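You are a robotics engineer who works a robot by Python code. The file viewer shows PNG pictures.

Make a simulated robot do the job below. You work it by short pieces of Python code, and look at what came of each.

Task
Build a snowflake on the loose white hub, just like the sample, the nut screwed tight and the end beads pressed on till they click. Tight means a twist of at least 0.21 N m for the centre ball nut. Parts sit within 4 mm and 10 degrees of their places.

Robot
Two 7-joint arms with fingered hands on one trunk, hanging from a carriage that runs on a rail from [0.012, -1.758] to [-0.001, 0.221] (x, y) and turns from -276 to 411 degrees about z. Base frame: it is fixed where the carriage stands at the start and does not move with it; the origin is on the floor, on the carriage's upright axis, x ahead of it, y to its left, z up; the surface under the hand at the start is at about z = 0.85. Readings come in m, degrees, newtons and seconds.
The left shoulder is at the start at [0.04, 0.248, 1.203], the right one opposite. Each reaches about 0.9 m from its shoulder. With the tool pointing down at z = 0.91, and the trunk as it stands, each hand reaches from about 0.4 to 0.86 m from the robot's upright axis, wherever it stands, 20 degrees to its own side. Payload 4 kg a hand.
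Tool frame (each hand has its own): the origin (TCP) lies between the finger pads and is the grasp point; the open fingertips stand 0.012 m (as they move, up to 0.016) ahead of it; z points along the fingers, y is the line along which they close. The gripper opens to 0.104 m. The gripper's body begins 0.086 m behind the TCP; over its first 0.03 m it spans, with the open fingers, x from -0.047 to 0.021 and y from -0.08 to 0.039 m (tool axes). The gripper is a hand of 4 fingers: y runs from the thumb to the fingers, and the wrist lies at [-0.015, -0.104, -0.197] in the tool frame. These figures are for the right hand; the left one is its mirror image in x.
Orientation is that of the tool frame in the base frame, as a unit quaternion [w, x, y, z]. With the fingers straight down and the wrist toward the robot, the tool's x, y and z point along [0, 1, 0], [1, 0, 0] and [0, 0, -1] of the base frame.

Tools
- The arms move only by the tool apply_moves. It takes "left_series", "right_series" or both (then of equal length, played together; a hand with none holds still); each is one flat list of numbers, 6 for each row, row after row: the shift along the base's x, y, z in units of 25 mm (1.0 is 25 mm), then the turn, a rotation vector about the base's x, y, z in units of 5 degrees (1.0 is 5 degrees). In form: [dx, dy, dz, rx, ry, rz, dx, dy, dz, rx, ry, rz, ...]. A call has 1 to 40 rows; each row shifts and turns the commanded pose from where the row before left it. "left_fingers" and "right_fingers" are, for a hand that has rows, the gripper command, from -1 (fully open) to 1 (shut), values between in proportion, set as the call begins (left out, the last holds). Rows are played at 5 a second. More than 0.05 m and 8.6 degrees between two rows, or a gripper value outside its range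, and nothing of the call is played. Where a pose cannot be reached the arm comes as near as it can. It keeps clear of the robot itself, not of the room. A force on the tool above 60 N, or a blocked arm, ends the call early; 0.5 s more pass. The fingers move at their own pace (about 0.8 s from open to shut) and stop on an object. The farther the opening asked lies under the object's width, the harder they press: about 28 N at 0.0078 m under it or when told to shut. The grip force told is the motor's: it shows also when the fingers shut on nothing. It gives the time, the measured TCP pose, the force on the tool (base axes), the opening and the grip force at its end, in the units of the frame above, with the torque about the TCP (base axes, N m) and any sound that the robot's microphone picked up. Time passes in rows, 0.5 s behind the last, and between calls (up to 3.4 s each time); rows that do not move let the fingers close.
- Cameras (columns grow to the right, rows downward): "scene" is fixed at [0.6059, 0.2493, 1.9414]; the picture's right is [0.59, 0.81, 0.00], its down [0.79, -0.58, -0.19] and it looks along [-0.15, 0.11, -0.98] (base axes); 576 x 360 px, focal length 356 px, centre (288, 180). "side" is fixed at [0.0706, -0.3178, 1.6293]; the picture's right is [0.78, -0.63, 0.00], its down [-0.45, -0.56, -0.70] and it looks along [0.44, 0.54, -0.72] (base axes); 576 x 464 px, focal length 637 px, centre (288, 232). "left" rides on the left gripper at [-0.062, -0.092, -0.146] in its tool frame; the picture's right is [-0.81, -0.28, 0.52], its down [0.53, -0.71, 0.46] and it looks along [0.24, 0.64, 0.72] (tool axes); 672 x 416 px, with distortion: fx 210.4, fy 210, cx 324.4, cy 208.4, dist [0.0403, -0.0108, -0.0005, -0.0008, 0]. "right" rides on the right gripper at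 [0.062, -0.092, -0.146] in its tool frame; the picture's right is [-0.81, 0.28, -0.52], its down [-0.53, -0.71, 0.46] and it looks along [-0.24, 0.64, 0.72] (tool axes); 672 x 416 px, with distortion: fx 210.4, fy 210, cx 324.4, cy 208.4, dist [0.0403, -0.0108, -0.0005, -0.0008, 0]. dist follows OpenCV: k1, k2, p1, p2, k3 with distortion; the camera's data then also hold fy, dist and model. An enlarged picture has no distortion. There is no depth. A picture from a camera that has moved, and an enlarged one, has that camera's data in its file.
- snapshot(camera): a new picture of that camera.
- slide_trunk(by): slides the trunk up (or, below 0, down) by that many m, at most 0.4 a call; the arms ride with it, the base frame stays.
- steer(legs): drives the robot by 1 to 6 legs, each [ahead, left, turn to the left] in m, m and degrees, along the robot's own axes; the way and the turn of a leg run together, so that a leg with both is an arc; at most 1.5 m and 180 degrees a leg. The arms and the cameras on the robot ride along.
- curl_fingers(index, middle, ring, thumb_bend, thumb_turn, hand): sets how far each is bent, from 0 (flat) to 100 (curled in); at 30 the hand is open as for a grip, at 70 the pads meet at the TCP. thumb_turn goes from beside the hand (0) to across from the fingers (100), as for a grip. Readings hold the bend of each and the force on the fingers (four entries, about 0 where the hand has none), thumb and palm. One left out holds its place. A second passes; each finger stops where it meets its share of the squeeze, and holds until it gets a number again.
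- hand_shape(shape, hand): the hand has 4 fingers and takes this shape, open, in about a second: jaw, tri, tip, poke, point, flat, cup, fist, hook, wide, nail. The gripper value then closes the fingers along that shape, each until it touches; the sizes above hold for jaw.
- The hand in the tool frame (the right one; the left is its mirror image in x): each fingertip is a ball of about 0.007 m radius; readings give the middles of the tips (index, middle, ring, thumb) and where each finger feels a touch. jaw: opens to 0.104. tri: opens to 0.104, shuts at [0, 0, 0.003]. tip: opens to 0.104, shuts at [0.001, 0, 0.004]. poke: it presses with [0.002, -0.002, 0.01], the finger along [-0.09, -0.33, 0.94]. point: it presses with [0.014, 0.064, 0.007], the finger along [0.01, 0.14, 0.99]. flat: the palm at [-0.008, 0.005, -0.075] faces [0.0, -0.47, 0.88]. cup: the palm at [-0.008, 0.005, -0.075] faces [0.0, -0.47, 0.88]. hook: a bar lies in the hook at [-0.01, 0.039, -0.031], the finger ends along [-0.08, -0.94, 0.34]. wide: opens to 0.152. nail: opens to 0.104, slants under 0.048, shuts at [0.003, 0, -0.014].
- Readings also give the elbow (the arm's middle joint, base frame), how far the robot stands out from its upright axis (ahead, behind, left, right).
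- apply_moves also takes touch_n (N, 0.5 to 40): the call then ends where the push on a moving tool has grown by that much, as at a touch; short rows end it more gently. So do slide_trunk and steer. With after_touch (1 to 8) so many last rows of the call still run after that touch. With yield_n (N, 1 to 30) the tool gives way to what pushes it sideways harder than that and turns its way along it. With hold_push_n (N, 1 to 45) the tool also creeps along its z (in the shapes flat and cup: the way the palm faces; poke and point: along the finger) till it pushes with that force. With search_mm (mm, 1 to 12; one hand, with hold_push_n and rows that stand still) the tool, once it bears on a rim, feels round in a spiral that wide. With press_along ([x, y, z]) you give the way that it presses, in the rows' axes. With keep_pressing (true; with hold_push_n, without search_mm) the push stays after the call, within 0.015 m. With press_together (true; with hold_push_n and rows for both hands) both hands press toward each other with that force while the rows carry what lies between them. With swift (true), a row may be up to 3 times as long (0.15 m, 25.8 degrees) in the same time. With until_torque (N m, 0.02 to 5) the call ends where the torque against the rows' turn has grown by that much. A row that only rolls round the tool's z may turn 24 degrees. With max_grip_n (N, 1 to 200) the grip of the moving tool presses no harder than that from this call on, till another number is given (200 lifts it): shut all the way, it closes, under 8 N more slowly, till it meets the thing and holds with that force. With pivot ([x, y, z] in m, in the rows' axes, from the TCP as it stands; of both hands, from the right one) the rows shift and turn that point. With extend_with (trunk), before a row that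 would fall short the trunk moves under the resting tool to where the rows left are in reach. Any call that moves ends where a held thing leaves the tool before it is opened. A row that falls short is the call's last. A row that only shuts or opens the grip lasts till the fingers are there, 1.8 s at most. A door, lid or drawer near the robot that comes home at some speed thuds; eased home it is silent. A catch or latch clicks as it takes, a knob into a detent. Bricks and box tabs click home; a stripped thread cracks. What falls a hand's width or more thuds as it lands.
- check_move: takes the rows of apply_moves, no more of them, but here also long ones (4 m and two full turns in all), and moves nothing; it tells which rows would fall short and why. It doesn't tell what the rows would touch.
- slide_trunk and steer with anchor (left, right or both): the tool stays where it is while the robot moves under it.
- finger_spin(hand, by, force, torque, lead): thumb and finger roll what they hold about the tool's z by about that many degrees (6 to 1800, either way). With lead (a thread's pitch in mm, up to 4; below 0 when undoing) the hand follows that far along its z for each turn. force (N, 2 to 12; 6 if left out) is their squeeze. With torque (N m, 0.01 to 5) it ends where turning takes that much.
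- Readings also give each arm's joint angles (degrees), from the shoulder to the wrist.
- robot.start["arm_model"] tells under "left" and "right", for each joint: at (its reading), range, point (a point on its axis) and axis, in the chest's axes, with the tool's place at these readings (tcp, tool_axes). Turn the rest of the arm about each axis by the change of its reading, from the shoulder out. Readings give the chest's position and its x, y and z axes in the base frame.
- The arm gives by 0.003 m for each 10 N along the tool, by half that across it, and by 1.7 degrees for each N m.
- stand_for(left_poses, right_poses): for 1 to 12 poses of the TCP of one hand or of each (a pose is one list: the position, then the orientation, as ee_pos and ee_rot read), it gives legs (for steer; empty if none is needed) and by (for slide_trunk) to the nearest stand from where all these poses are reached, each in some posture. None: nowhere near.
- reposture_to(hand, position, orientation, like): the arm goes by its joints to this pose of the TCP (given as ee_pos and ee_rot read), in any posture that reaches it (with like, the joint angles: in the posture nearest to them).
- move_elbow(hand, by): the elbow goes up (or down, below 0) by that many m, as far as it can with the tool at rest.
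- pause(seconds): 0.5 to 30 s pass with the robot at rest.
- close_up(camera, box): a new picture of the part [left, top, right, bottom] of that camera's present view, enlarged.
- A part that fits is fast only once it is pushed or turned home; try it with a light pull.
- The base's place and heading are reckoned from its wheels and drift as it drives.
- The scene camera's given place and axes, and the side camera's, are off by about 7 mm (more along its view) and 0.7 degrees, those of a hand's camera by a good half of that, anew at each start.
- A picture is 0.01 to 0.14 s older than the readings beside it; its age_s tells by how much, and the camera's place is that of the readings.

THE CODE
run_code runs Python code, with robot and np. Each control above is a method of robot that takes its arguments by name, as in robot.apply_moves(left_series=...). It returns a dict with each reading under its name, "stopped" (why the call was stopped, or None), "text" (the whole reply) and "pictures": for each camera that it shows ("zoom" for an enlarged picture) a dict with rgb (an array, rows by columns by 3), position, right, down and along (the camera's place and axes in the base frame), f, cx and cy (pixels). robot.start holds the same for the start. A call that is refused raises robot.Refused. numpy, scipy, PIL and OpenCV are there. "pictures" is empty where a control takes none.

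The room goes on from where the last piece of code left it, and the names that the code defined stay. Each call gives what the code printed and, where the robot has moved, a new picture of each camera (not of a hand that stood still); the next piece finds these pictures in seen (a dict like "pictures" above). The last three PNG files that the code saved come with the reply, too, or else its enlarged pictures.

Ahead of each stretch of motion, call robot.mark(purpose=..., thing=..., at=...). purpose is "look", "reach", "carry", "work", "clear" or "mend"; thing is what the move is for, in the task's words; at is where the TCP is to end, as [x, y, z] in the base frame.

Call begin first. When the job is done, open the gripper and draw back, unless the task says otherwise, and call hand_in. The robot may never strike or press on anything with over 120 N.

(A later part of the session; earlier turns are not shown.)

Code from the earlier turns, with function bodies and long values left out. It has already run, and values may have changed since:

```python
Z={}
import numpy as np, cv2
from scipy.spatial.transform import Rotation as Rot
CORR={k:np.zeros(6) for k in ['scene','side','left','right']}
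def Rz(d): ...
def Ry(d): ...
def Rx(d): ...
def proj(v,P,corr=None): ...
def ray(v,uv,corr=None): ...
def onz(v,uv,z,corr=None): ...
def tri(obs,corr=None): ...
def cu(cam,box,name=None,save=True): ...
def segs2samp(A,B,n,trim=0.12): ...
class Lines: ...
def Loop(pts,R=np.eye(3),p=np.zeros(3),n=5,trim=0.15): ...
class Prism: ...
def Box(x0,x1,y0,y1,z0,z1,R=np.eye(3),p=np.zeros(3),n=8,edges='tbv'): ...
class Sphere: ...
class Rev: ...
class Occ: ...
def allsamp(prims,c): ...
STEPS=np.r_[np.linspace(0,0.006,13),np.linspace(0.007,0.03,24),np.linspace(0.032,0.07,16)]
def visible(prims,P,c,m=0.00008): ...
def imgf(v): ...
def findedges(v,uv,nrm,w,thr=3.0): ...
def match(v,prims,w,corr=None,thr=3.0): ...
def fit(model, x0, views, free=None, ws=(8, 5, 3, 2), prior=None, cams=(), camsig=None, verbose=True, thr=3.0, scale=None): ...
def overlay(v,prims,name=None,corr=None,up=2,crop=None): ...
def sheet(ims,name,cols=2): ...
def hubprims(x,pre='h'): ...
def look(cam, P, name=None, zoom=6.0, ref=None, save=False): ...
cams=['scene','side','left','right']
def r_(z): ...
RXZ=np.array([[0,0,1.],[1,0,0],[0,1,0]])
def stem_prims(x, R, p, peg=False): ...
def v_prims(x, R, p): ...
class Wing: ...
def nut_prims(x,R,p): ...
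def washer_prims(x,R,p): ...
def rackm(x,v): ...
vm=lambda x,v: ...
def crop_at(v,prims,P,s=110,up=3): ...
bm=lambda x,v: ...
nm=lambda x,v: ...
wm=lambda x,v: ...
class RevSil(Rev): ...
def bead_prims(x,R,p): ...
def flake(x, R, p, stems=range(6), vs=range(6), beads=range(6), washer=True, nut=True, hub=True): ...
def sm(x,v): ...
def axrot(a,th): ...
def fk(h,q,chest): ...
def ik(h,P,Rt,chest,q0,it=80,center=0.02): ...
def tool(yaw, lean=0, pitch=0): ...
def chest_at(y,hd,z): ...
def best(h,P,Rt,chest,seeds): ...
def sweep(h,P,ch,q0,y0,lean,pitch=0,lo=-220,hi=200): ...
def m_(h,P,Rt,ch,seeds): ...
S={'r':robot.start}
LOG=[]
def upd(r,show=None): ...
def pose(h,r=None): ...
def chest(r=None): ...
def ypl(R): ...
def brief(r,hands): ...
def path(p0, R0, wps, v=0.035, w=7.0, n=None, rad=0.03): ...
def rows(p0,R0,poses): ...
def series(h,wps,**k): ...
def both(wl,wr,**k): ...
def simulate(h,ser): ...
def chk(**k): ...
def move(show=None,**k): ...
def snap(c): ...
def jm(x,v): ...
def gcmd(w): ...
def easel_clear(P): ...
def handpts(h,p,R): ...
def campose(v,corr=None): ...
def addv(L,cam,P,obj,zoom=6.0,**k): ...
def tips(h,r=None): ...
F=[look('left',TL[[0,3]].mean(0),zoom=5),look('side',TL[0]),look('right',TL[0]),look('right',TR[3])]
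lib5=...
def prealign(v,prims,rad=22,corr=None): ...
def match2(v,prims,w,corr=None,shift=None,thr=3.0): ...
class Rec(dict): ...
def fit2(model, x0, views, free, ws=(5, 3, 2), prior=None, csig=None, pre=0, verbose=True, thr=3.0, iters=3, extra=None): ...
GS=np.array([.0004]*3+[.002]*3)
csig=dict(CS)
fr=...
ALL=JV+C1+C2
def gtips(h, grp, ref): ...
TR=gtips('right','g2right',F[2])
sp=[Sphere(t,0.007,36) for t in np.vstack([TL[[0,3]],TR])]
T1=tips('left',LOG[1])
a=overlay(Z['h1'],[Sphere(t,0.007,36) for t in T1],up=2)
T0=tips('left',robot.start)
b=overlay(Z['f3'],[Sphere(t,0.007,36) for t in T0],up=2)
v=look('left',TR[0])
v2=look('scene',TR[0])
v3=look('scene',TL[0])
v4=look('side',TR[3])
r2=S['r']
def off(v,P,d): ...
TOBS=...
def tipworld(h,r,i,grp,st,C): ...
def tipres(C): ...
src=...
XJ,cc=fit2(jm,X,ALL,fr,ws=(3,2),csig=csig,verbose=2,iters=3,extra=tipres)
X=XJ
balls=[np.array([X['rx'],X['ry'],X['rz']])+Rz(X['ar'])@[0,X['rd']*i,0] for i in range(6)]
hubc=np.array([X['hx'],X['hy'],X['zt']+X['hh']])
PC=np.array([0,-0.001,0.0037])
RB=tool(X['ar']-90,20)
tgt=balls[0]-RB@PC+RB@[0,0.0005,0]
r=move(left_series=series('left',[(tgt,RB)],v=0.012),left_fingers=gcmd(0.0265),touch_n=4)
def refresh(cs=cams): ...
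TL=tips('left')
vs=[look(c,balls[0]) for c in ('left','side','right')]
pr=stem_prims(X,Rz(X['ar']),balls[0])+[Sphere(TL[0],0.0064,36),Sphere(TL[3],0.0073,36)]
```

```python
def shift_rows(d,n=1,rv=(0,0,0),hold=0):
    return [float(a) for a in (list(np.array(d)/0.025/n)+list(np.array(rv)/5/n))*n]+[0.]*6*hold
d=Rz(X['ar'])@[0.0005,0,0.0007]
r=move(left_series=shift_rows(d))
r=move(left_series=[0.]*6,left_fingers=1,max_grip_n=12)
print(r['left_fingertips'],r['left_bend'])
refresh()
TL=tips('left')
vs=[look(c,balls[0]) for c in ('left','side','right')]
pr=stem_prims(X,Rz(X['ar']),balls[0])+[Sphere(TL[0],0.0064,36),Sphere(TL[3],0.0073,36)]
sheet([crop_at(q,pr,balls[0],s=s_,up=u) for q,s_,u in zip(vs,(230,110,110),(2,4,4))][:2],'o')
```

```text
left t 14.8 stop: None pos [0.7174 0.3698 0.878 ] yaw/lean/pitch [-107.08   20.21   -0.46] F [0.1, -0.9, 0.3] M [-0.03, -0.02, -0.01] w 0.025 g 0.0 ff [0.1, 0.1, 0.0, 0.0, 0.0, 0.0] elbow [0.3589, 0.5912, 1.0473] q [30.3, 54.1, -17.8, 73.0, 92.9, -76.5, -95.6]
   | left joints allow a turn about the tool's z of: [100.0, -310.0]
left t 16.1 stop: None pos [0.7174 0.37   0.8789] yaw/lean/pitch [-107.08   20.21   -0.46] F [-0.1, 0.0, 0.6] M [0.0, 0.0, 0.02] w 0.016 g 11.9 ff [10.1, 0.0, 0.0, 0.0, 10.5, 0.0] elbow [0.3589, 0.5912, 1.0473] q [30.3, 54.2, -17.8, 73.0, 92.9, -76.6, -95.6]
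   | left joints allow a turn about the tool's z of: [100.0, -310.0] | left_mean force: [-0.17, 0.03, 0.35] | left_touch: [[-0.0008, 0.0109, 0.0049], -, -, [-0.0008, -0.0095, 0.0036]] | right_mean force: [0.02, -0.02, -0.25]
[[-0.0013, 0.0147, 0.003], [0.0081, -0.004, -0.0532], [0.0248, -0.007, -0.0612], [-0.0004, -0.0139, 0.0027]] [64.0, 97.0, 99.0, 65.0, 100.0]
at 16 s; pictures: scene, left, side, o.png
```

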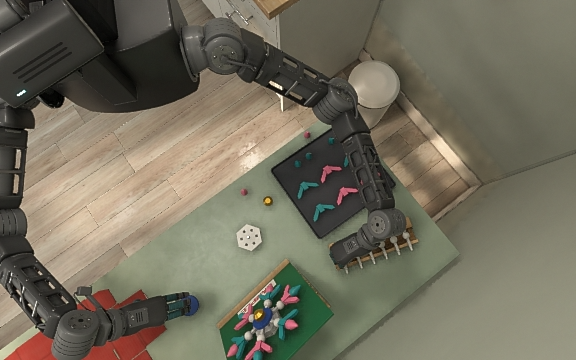

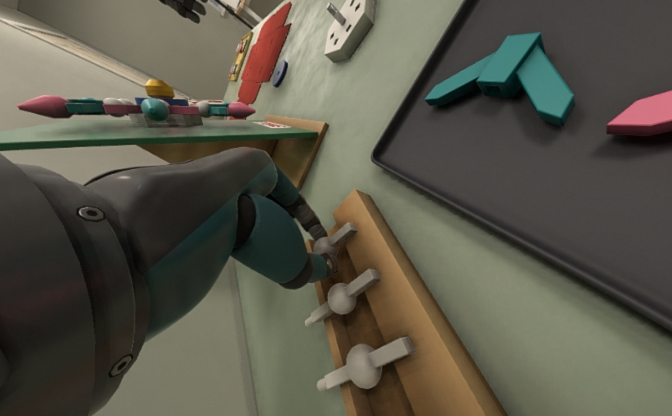

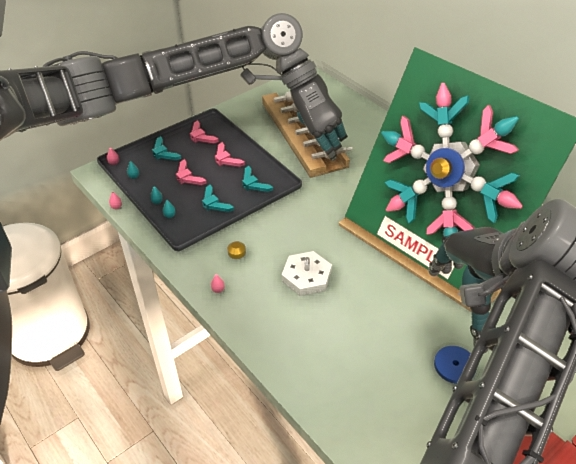

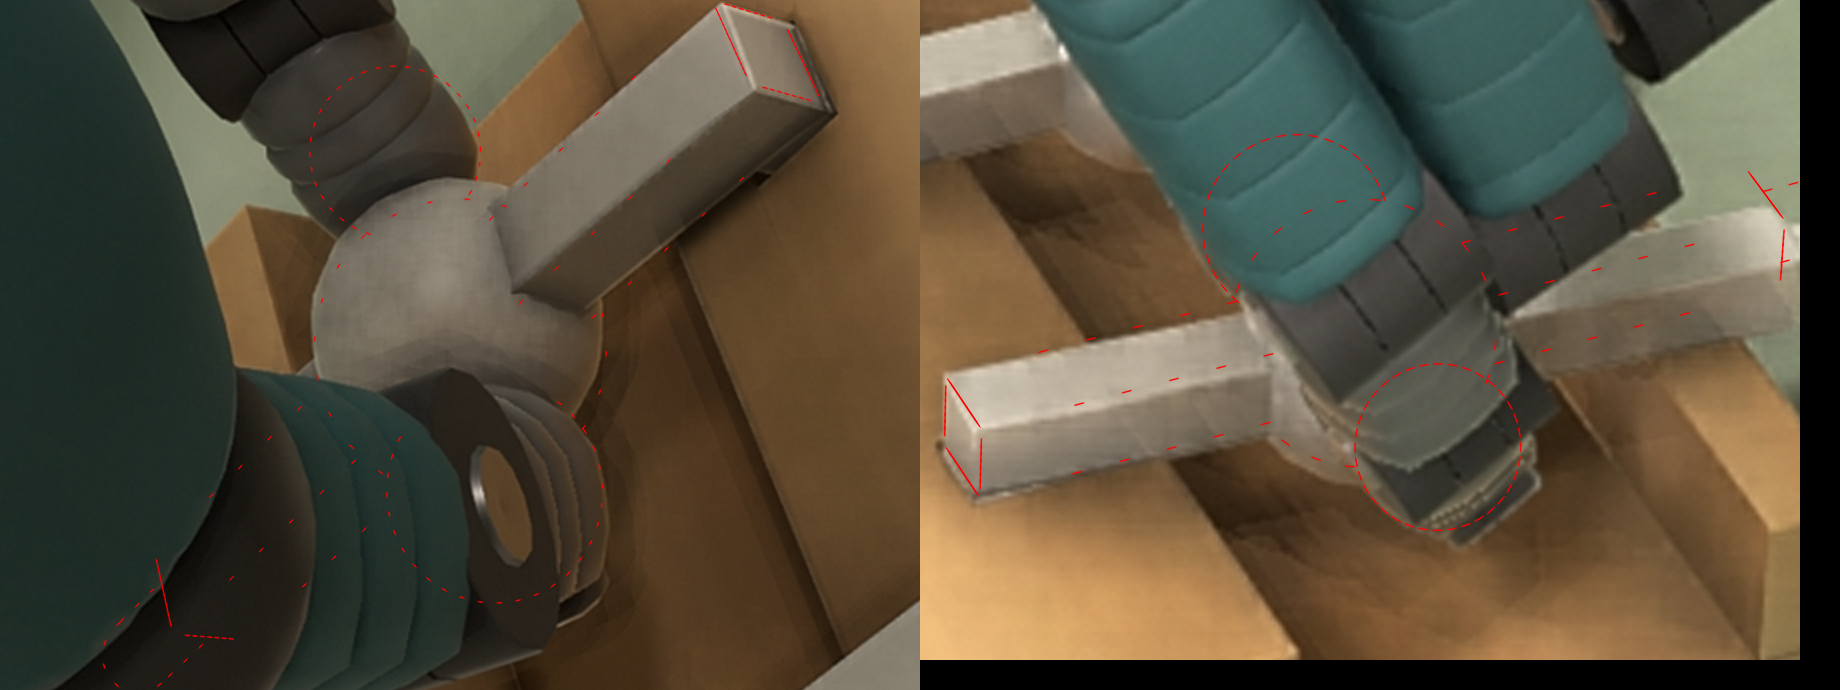

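```python
robot.mark(purpose='carry',thing='white stem',at=[float(a) for a in hubc+Rz(X['ah'])@[0.053,0,0.007]])
r=move(left_series=series('left',[(pose('left')[0]+[0,0,0.03],None)],v=0.008))
print(r['left_fingertips'],r['left_bend'])
refresh()
p,R=pose('left'); b=p+R@np.array([-0.0008,0.0007,0.0042]); Rst=Rz(X['ar']-3)
vs=[look(c,b+Rst@[-0.015,0,-0.004],zoom=z) for c,z in (('left',5),('side',6),('right',6))]
pr=stem_prims(X,Rst,b,peg=True)
sheet([overlay(q,pr,up=1) for q in vs]+[vs[0]['rgb']],'o')
```

```text
left t 17.7 stop: None pos [0.7193 0.3692 0.9098] yaw/lean/pitch [-107.1    20.19   -0.34] F [0.3, 0.9, 0.2] M [0.03, 0.0, -0.01] w 0.0155 g 12.1 ff [10.7, 0.0, 0.0, 0.0, 10.7, 0.0] elbow [0.3667, 0.5911, 1.0554] q [32.5, 55.1, -17.4, 74.6, 92.9, -78.9, -92.8]
   | left joints allow a turn about the tool's z of: [100.0, -310.0] | left_touch: [[0.0001, 0.0105, 0.0049], -, -, [-0.0011, -0.0086, 0.0036]]
[[0.0, 0.0152, 0.0048], [0.009, -0.0034, -0.0584], [0.0245, -0.0038, -0.0662], [-0.0004, -0.0139, 0.0027]] [63.0, 100.0, 100.0, 65.0, 100.0]
at 18 s; pictures: scene, left, side, o.png
```

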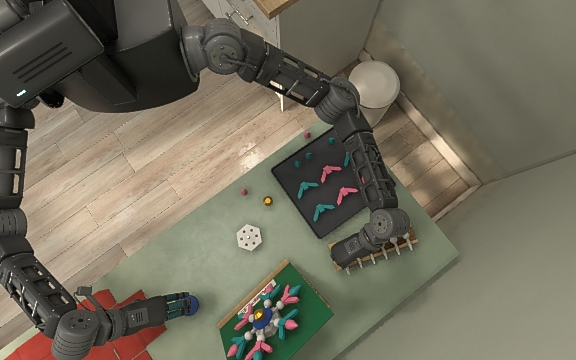

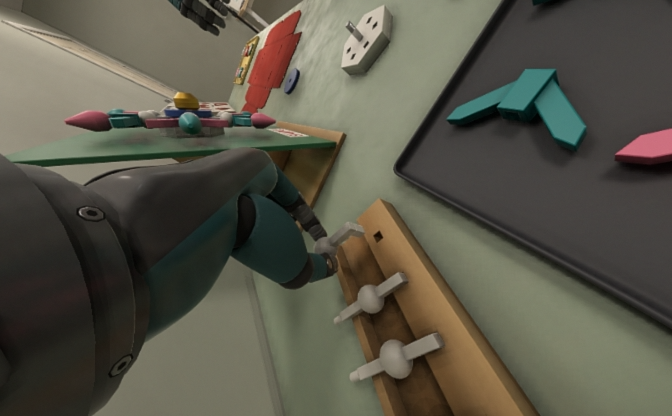

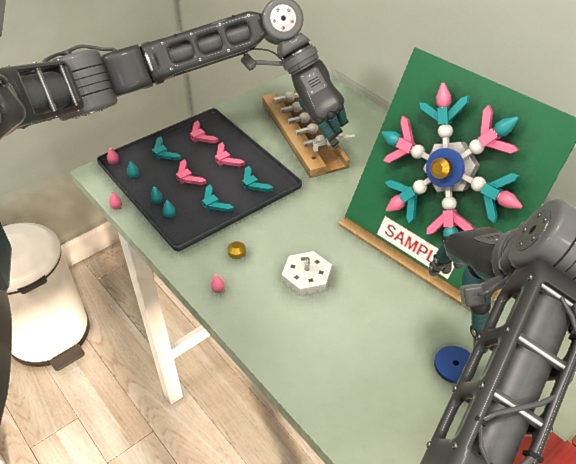

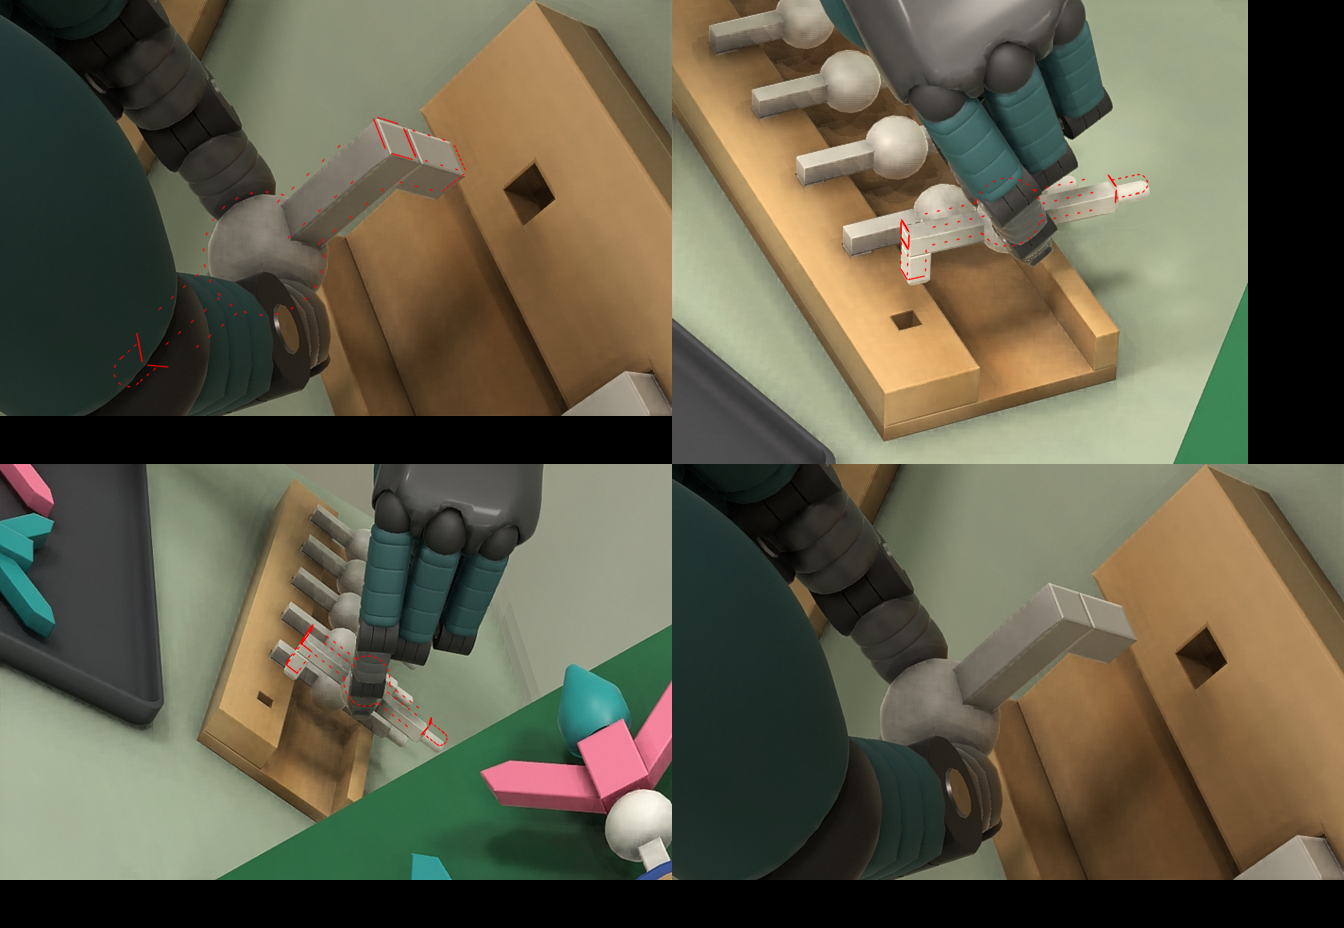

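```python
lib6=r'''
class Caps:
    def __init__(s,a,b,r): s.a=np.asarray(a,float);s.b=np.asarray(b,float);s.r=r
    def samples(s,c): return np.zeros((0,3)),np.zeros((0,3))
    def inside(s,X,m): return np.zeros(X.shape[:-1],bool)
    def hides(s,P,c):
        k=max(2,int(np.linalg.norm(s.b-s.a)/s.r*2)+1); C=s.a+np.linspace(0,1,k)[:,None]*(s.b-s.a)
        d=c-P; L=np.linalg.norm(d,axis=1); d=d/L[:,None]
        w=C[None]-P[:,None]; t=np.clip((w*d[:,None]).sum(-1),0,L[:,None])
        return (np.linalg.norm(w-t[...,None]*d[:,None],axis=-1)<s.r).any(1)
def visible(prims,P,c,m=0.00008):
    d=c-P; d/=np.linalg.norm(d,axis=1,keepdims=True)
    X=P[:,None]+d[:,None]*STEPS[None,:,None]
    hid=np.zeros(len(P),bool)
    for o in prims: hid|=o.hides(P,c) if isinstance(o,Caps) else o.inside(X,m).any(1)
    return ~hid
def handocc(h,r=None):
    r=r or S['r']; p,R=pose(h,r); m=np.array([1,1,1.]) if h=='left' else np.array([-1,1,1.]); T=np.array(r[h+'_fingertips'])*m
    yi,yt=T[0,1],T[3,1]; W=lambda a:p+R@(np.array(a,float)*m)
    ch=[(T[0],[T[0,0],yi*0.8+0.014,-0.008],0.008),([T[0,0],yi*0.8+0.014,-0.008],[-0.002,yi*0.45+0.03,-0.028],0.009),([-0.002,yi*0.45+0.03,-0.028],[-0.004,0.026,-0.07],0.010),
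        (T[3],[0,yt*0.85-0.013,-0.012],0.009),([0,yt*0.85-0.013,-0.012],[0.003,yt*0.5-0.031,-0.04],0.011),([0.003,yt*0.5-0.031,-0.04],[0.006,-0.04,-0.075],0.018),
        ([0.012,0.012,-0.08],[0.014,-0.045,-0.115],0.028),([0.014,-0.045,-0.115],[0.015,-0.104,-0.197],0.033)]
    for i,xx in ((1,0.013),(2,0.031)):
        if T[i,2]<-0.02: ch+=[([xx,0.026,-0.075],[xx,0.028,-0.03],0.010),([xx,0.028,-0.03],[xx,0.004,-0.035],0.010)]
        else: ch+=[([xx,0.026,-0.075],[xx,T[i,1]*0.45+0.03,-0.028],0.010),([xx,T[i,1]*0.45+0.03,-0.028],T[i],0.009)]
    return [Caps(W(a),W(b),rr) for a,b,rr in ch]
def rv(x,pre): return Rot.from_rotvec(np.radians([x['a'+pre+'1'],x['a'+pre+'2'],x['a'+pre+'3']])).as_matrix()
def xyz(x,pre): return np.array([x[pre+'x'],x[pre+'y'],x[pre+'z']])
def setpose(x,pre,p): x.update({pre+'x':p[0],pre+'y':p[1],pre+'z':p[2],'a'+pre+'1':0.,'a'+pre+'2':0.,'a'+pre+'3':0.})
def keys6(pre): return [pre+'x',pre+'y',pre+'z','a'+pre+'1','a'+pre+'2','a'+pre+'3']
def eul(R): return np.round(Rot.from_matrix(R).as_euler('ZYX',degrees=True),2)
'''
open('lib6.py','w').write(lib6); exec(lib6)
def stem_prims(x,R,p,peg=False):
    w=x['sw']/2; t=x['st']/2
    pr=[Box(-x['sin'],x['sout'],-w,w,-t,t,R,p,n=16),Sphere(p,x['sb'])]
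    r=x['spr']
    pr.append(Rev([(r,x['sout']),(r,x['send']-r)],R@RXZ,p,ns=4))
    pr.append(Sphere(p+R@[x['send']-r,0,0],r,n=10))
    if peg: pr.append(Box(x['pc']-x['pw']/2,x['pc']+x['pw']/2,-x['pv']/2,x['pv']/2,-t-x['pl'],-t,R,p,n=8,edges='bv'))
    return pr
X.update(pc=-0.0305,pw=0.007,pv=0.007,pl=0.0125,st=0.007,sw=0.007)
x=dict(X); setpose(x,'o',b); occ=handocc('left')
vs[0]['grp']='gl'; vs[2]['grp']='g2right'; vs[0]['wmul']=1.5
om=lambda x,v: stem_prims(x,rv(x,'o')@Rst,xyz(x,'o'),True)+occ
x,c_=fit2(om,x,vs,keys6('o'),ws=(5,3),pre=12,csig={'gl':GS})
CORR['gl']=c_['gl']
x,c_=fit2(om,x,vs,keys6('o')+['pc','pw','pv','pl','sw','st'],ws=(2.5,2),csig={'gl':GS},verbose=2)
CORR['gl']=c_['gl']
print(eul(rv(x,'o')@Rst),'in tool',R.T@(xyz(x,'o')-p))
sheet([crop_at(q,om(x,q),xyz(x,'o')+Rst@[d_,0,-0.004],s=s_,up=u) for q,s_,u,d_ in zip(vs,(150,150,110),(3,3,4),(-0.018,0,0))],'o')
```

```text
views: le:93/0.2 si:139/0.58 ri:147/0.47
  ox=718.84(0.13), oy=366.60(0.17), oz=904.61(0.14), ao1=-0.09(0.36), ao2=-0.35(0.15), ao3=-0.20(0.14)
 views: le:94/0.11 si:139/0.38 ri:149/0.46
  ox=718.79(0.13), oy=366.47(0.17), oz=904.58(0.14), ao1=-0.36(0.32), ao2=-0.33(0.16), ao3=-0.21(0.15), pc=-30.53(0.08), pw=6.83(0.12), pv=7.03(0.15), pl=10.96(0.13), sw=6.92(0.09), st=7.12(0.07)
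   gl [-0.88 -0.45  0.34 -2.65  1.22 -3.83] [0.26 0.31 0.31 1.64 1.65 1.69]
[-20.57  -0.44  -0.22] in tool [-0.0015  0.0027  0.005 ]
at 18 s; pictures: o.png
```

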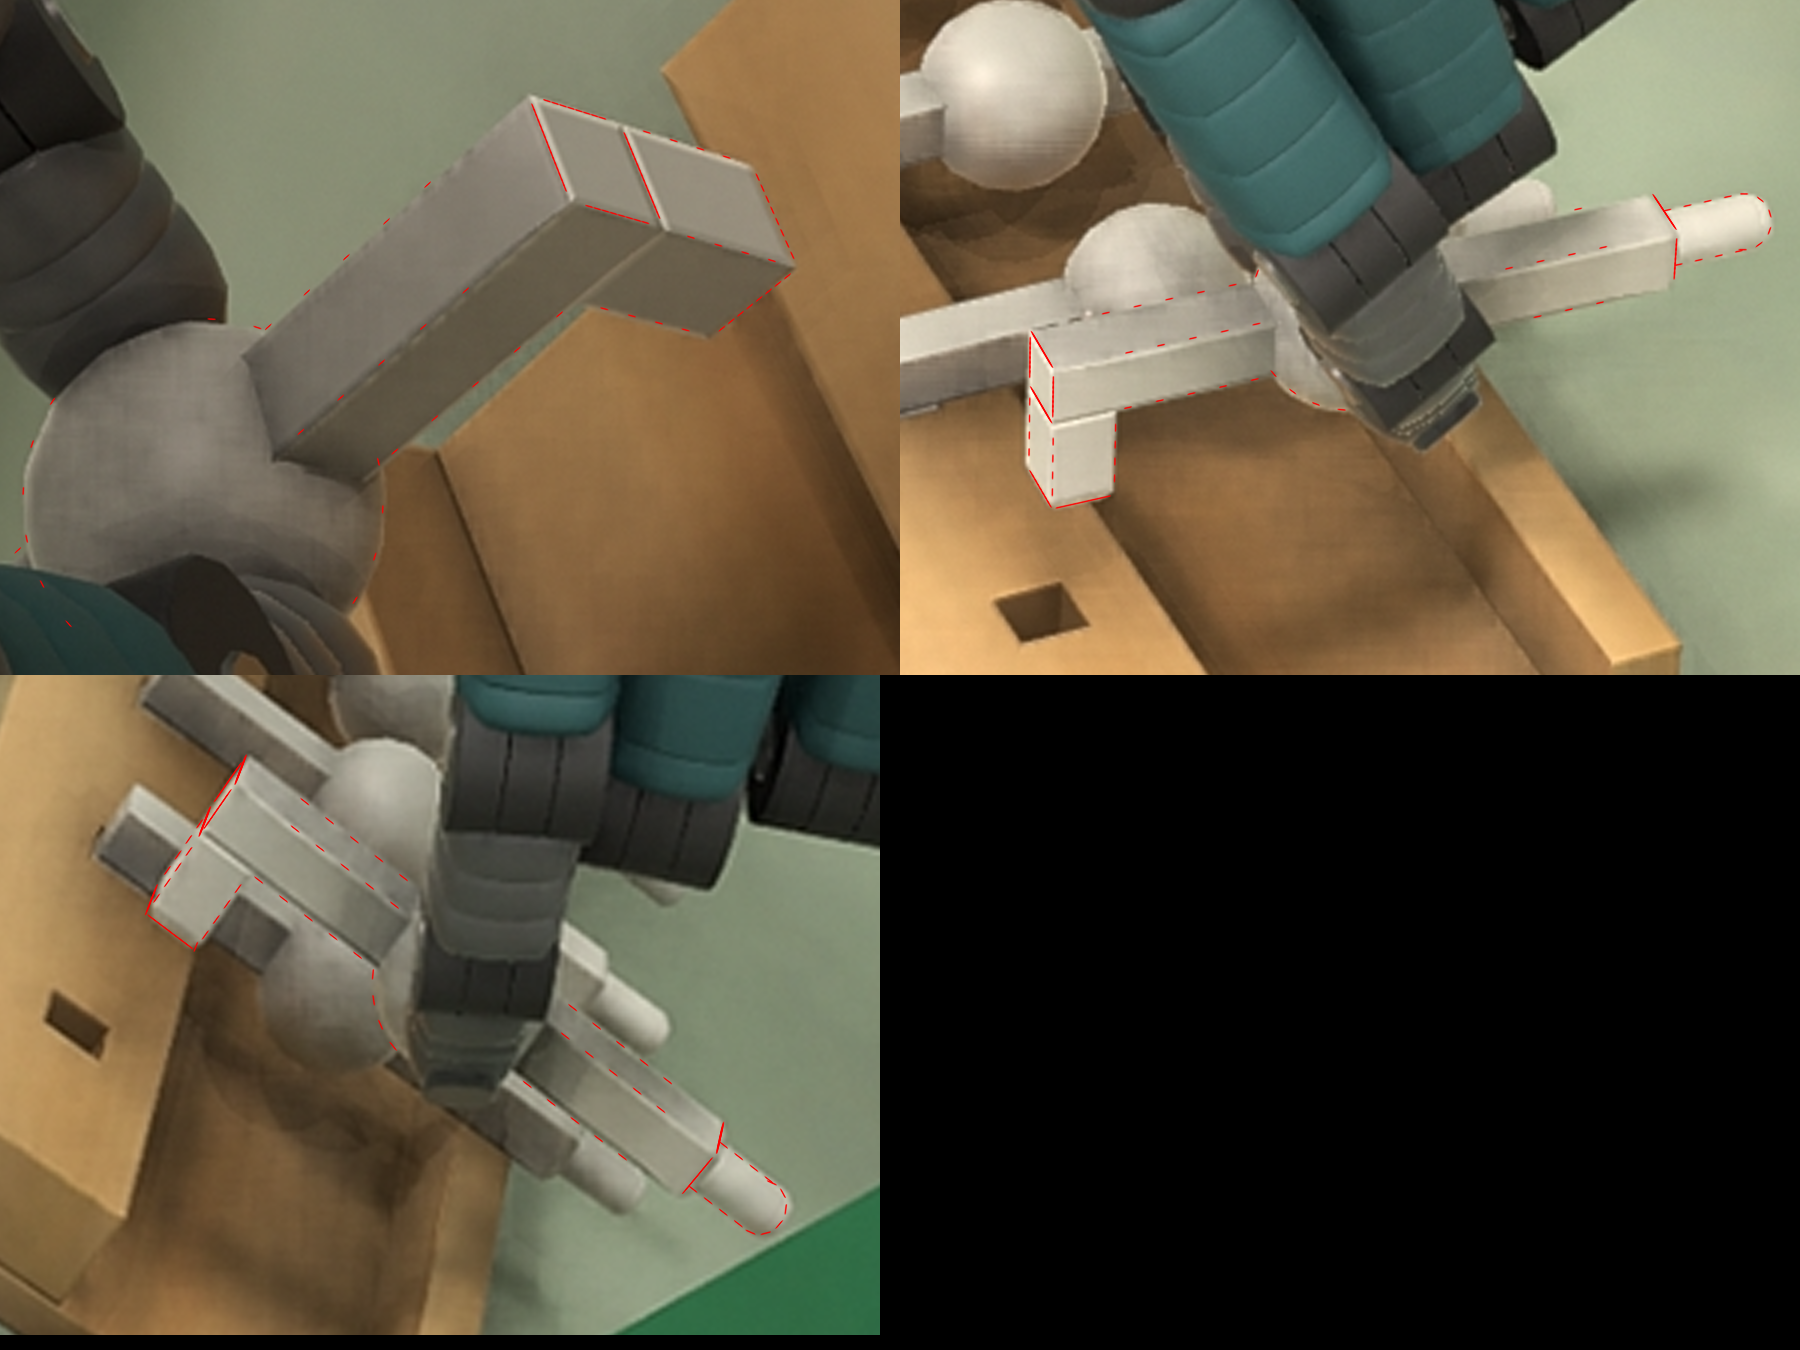

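```python
X.update(pc=-0.0305,pl=0.011,dball=0.0534)
HUB=[hubc.copy(),Rz(X['ah'])]
OBJ=[xyz(x,'o'),rv(x,'o')@Rst]
def tool_for(h,obj,want):
    p,R=pose(h); G=want[1]@obj[1].T
    return want[0]+G@(p-obj[0]),G@R
def stem_goal(k,up):
    Rk=HUB[1]@Rz(60*k); return HUB[0]+Rk@[X['dball'],0,0.0035+up],Rk
INH=[R.T@(OBJ[0]-p),R.T@OBJ[1]]
pt,Rt=tool_for('left',OBJ,stem_goal(0,0.011+0.004))
ser=series('left',[([0.60,0.345,0.935],tool(-98,20)),([pt[0]-0.004,0.25,0.922],Rt),(pt+[0,0,0.008],Rt),(pt,Rt)],v=0.03)
simulate('left',ser); c=chk(left_series=ser)
if 'short' not in c['text']:
    r=move(left_series=ser)
    print(pt,ypl(Rt))
DONE=dict(stems=[],vs=[],beads=[],washer=False,nut=False)
def see(kind,h='left',cs=('left','right','side','scene'),at=None,zl=4.5,pre=10,name='o',hubfree=('hx','hy','ah3'),verbose=1,hands=('left','right'),extra_free=(),ws=(5,3,2)):
    # fit hub and the held part in fresh close views
    global OBJ,HUB,INH,VS
    refresh(); p,R=pose(h); o0=[p+R@INH[0],R@INH[1]]
    at=(o0[0]+HUB[0])/2 if at is None else at
    VS=[look(c,at,zoom=zl if c==h else 6) for c in cs]
    occ=sum([handocc(a) for a in hands],[])
    for v in VS:
        v['grp']='t'+v['cam']; CORR.pop(v['grp'],None)
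        if v['cam']==h: v['wmul']=1.4
    f={'stem':lambda x,R,p:stem_prims(x,R,p,True),'v':v_prims,'bead':bead_prims,'washer':washer_prims,'nut':nut_prims}[kind]
    x=dict(X); setpose(x,'o',o0[0]); setpose(x,'h',HUB[0]); H0=HUB[1]
    mh=lambda x,v: flake(x,rv(x,'h')@H0,xyz(x,'h'),**DONE)
    mo=lambda x,v: f(x,rv(x,'o')@o0[1],xyz(x,'o'))
    cs_={'t'+c:(np.array([.0007]*3+[.003]*3) if c in('left','right') else np.array([.0002]*3+[.0001]*3)) for c in cs}
    oc=lambda L:[Occ(o) for o in L]
    x,c_=fit2(lambda x,v:mh(x,v)+oc(mo(x,v))+occ,x,VS,list(hubfree),ws=(5,3),pre=pre,csig=cs_,verbose=0); CORR.update(c_)
    pri={'ao%d'%i:(0,3.0) for i in (1,2,3)}
    x,c_=fit2(lambda x,v:oc(mh(x,v))+mo(x,v)+occ,x,VS,keys6('o'),ws=(5,3),pre=pre,prior=pri,verbose=0)
    m=lambda x,v:mh(x,v)+mo(x,v)+occ
    x,c_=fit2(m,x,VS,keys6('o')+list(hubfree)+list(extra_free),ws=ws[1:],csig=cs_,prior=pri,verbose=verbose); CORR.update(c_)
    OBJ=[xyz(x,'o'),rv(x,'o')@o0[1]]; HUB=[xyz(x,'h'),rv(x,'h')@H0]; INH=[R.T@(OBJ[0]-p),R.T@OBJ[1]]
    print('  hub',HUB[0],eul(HUB[1]),'in tool',INH[0])
    if name: sheet([crop_at(v,m(x,v),at,s=(165 if v['cam']==h else 110),up=(2 if v['cam']==h else 3)) for v in VS],name)
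    return x
def peg_err(k):
    g=stem_goal(k,0); L=np.array([X['pc'],0,-0.0035-X['pl']])
    e=g[1].T@(OBJ[0]+OBJ[1]@L-(g[0]+g[1]@L)); print('  peg foot off (mm; out, side, up from seated):',np.round(e*1000,2),'ypr',eul(g[1].T@OBJ[1])); return e
x=see('stem',at=HUB[0]+HUB[1]@[0.028,0,0.008]); peg_err(0)
```

```text
sim left n 12 maxerr 0.0000 minmargin 18 elbow [0.3292 0.5893 1.0128] min elbow z 1.013 q [ 20.  52. -28. 121.  50. -64. -20.]
 check: every row is in reach
left fingertips at the last pose, as now bent (base frame): [[0.557, 0.172, 0.889], [0.541, 0.188, 0.951], [0.555, 0.191, 0.964], [0.553, 0.201, 0.89]]
left t 20.7 stop: None pos [0.5536 0.187  0.8939] yaw/lean/pitch [-81.37  19.5   -0.09] F [0.6, -0.8, -0.7] M [0.0, -0.01, 0.04] w 0.0155 g 11.7 ff [9.9, 0.0, 0.0, 0.0, 9.9, 0.1] elbow [0.3302, 0.5894, 1.0144] q [19.7, 51.7, -28.2, 120.7, 49.9, -64.0, -20.2]
   | left joints allow a turn about the tool's z of: [190.0, -150.0] | left_touch: [[-0.0003, 0.0109, 0.0052], -, -, [-0.0011, -0.0095, 0.0038]]
[0.555  0.1862 0.893 ] [-81.44  19.77  -0.08]
 views: le:185/0.42 ri:248/0.19 si:215/0.32 sc:86/0.23
  ox=555.20(0.17), oy=185.70(0.18), oz=889.09(0.10), ao1=-0.35(0.31), ao2=0.07(0.12), ao3=-0.16(0.11), hx=502.37(0.17), hy=178.55(0.17), ah3=-0.04(0.08)
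  hub [0.5024 0.1785 0.8692] [5.15 0.   0.  ] in tool [-0.0003  0.0015  0.005 ]
  peg foot off (mm; out, side, up from seated): [-0.24  2.32 16.57] ypr [-0.06  0.37 -0.37]
at 21 s; pictures: scene, left, side, o.png
```

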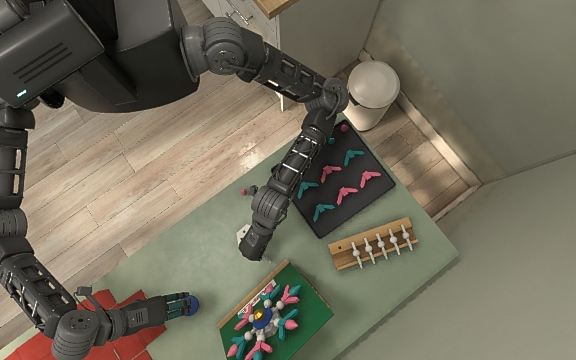

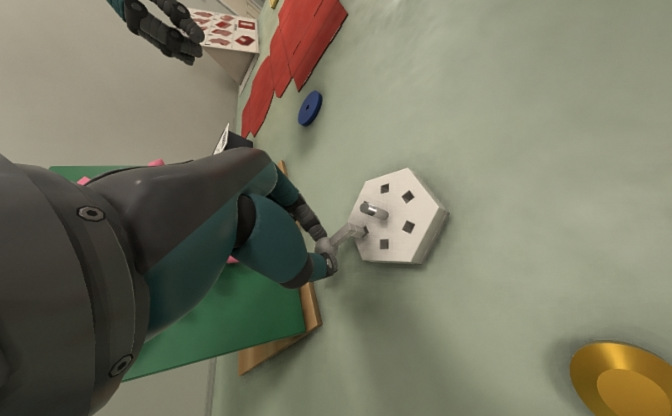

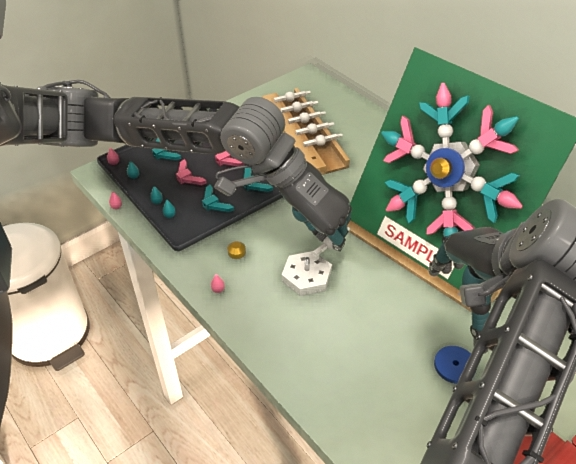

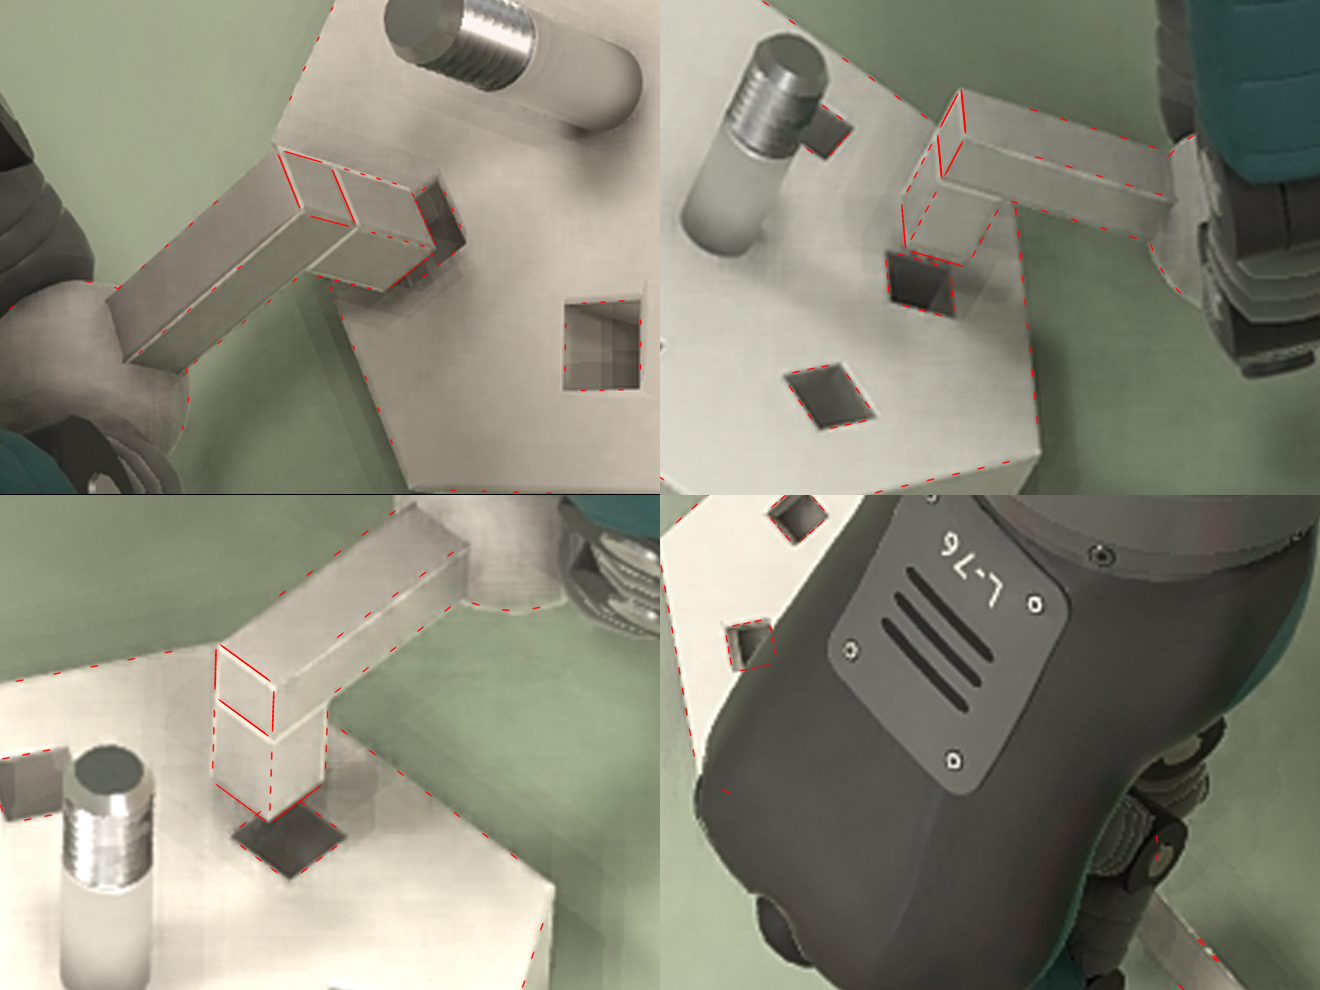

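```python
def peg_to(k,up,n=2,**kw):
    e=peg_err(k); Rk=stem_goal(k,0)[1]
    d=Rk@(np.array([0,0,up])-e)
    rvv=np.degrees(Rot.from_matrix(Rk@OBJ[1].T).as_rotvec())
    if np.linalg.norm(rvv)<0.8: rvv=np.zeros(3)
    foot=OBJ[0]+OBJ[1]@[X['pc'],0,-0.0035-X['pl']]
    G=Rot.from_rotvec(np.radians(rvv)).as_matrix(); p=pose('left')[0]
    d=d+(G@(p-foot)-(p-foot))
    return move(left_series=shift_rows(d,n,rvv),**kw)
r=peg_to(0,0.0122)
x=see('stem',cs=('left','right','side'),at=HUB[0]+HUB[1]@[0.028,0,0.008]); peg_err(0)
```

```text
peg foot off (mm; out, side, up from seated): [-0.24  2.32 16.57] ypr [-0.06  0.37 -0.37]
left t 21.4 stop: None pos [0.554  0.1833 0.889 ] yaw/lean/pitch [-81.37  19.5   -0.09] F [-0.5, -0.1, 0.0] M [0.02, -0.03, 0.01] w 0.0155 g 12.2 ff [9.9, 0.0, 0.0, 0.0, 9.9, 0.0] elbow [0.3282, 0.5869, 1.0097] q [19.8, 51.0, -28.8, 120.2, 49.1, -63.7, -20.2]
   | left joints allow a turn about the tool's z of: [190.0, -150.0] | left_touch: [[0.0003, 0.0115, 0.0047], -, -, [-0.0007, -0.0089, 0.0046]]
 views: le:183/0.33 ri:245/0.31 si:209/0.43
  ox=554.96(0.24), oy=182.80(0.26), oz=884.65(0.10), ao1=-1.18(0.29), ao2=0.09(0.13), ao3=0.15(0.15), hx=502.29(0.24), hy=178.51(0.24), ah3=0.11(0.09)
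  hub [0.5023 0.1785 0.8692] [5.25 0.   0.  ] in tool [-0.0006  0.0006  0.0044]
  peg foot off (mm; out, side, up from seated): [-0.7  -0.93 12.24] ypr [-0.02  0.56 -1.54]
at 21 s; pictures: scene, left, side, o.png
```

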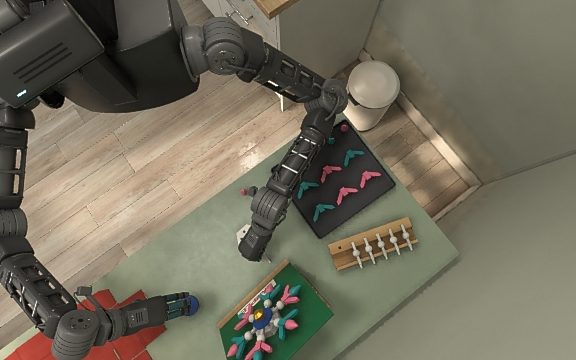

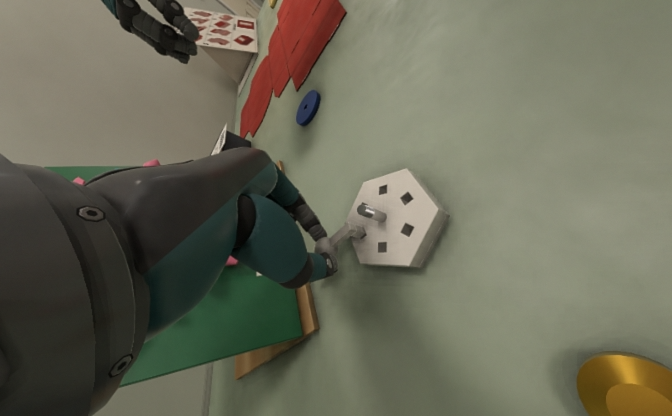

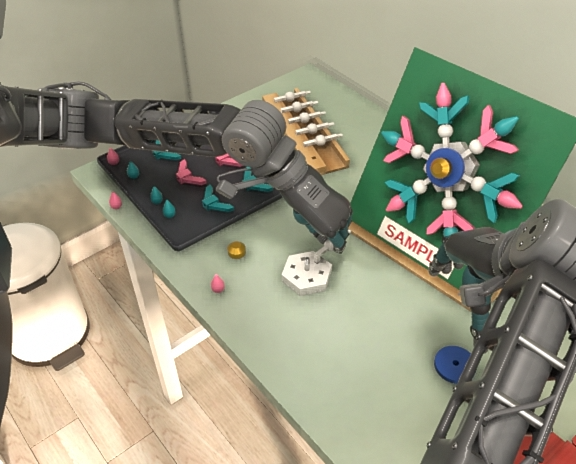

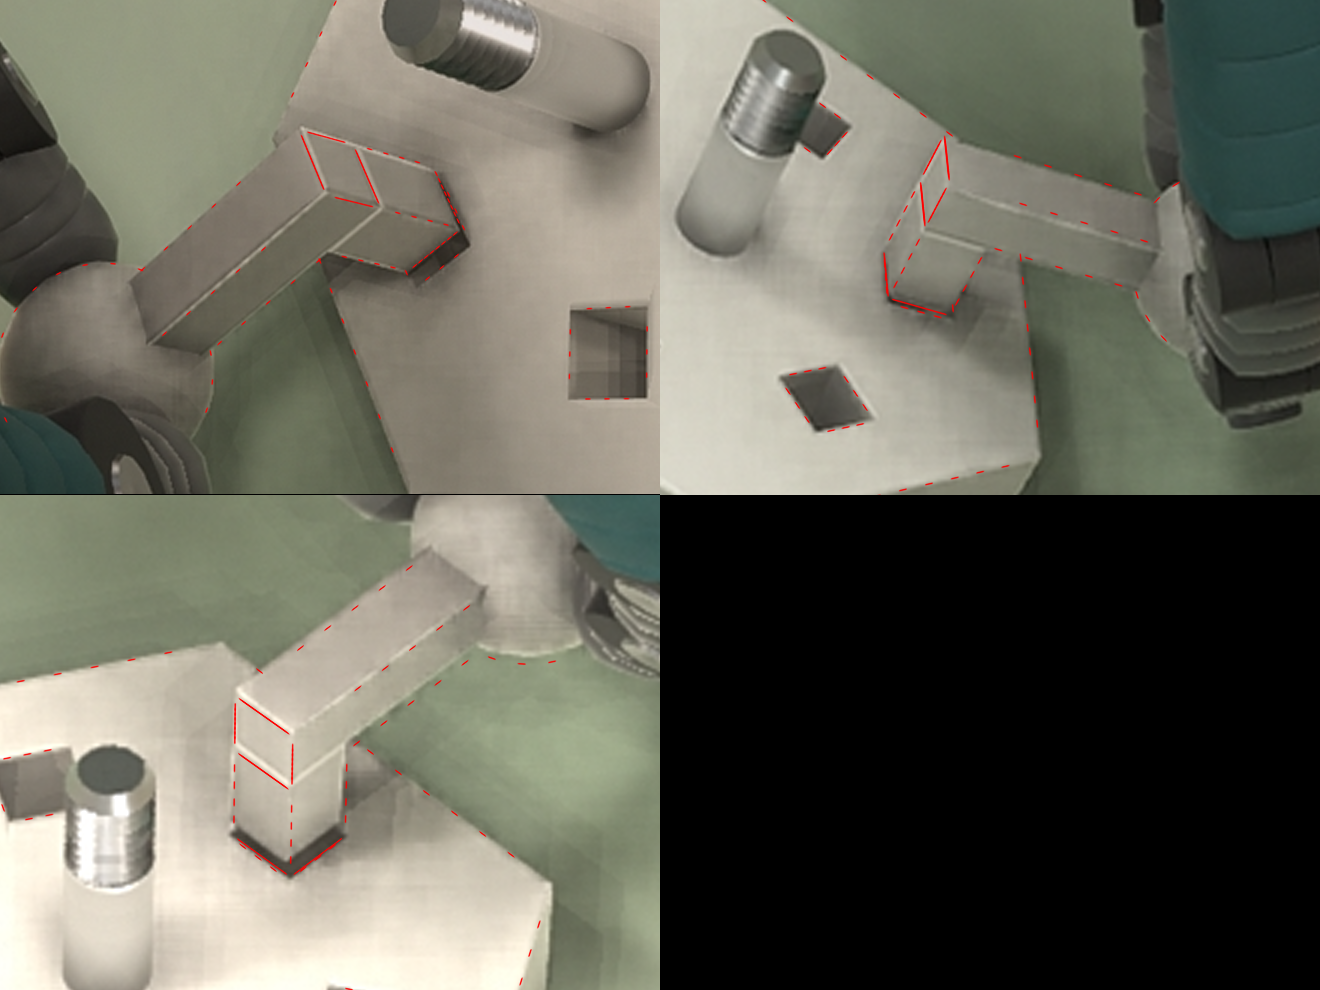

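```python
old=VS
x=see('stem',cs=('left','right','side'),at=HUB[0]+HUB[1]@[0.028,0,0.008],verbose=2); peg_err(0)
for a,b_ in zip(old,VS):
    print(a['cam'],a['cx'],b_['cx'],a['cy'],b_['cy'],a['age_s'],b_['age_s'],a['position'],b_['position'],np.abs(a['rgb'].astype(int)-b_['rgb']).mean())
```

```text
views: le:188/0.38 ri:245/0.36 si:207/0.41
  ox=554.88(0.24), oy=182.78(0.26), oz=884.58(0.10), ao1=0.08(0.30), ao2=0.10(0.14), ao3=0.12(0.16), hx=502.29(0.24), hy=178.50(0.24), ah3=-0.01(0.09)
   tleft [ 0.74 -0.46  1.03  0.4   1.08  0.99] [0.34 0.34 0.28 1.84 1.75 1.76]
   tright [ 0.27  1.11 -0.2   1.69 -2.67  2.34] [0.56 0.45 0.53 1.25 1.47 1.49]
   tside [-0.08 -0.05 -0.16 -0.03  0.04  0.  ] [0.19 0.19 0.19 0.1  0.1  0.1 ]
  hub [0.5023 0.1785 0.8692] [5.24 0.   0.  ] in tool [-0.0007  0.0006  0.0044]
  peg foot off (mm; out, side, up from seated): [-0.8  -0.97 12.21] ypr [ 0.11  0.66 -1.45]
left 224.8 222.5 86.9 86.9 0.035 0.035 [0.4339 0.259  1.0054] [0.4339 0.259  1.0054] 9.400140224358974
right 607.7 607.7 597.9 597.9 0.047 0.047 [ 0.4247 -0.1361  1.1674] [ 0.4247 -0.1361  1.1674] 4.065397493131868
side 103.6 103.6 83.3 83.3 0.127 0.127 [ 0.0706 -0.3178  1.6293] [ 0.0706 -0.3178  1.6293] 0.9351178360472542
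at 21 s; pictures: o.png
```

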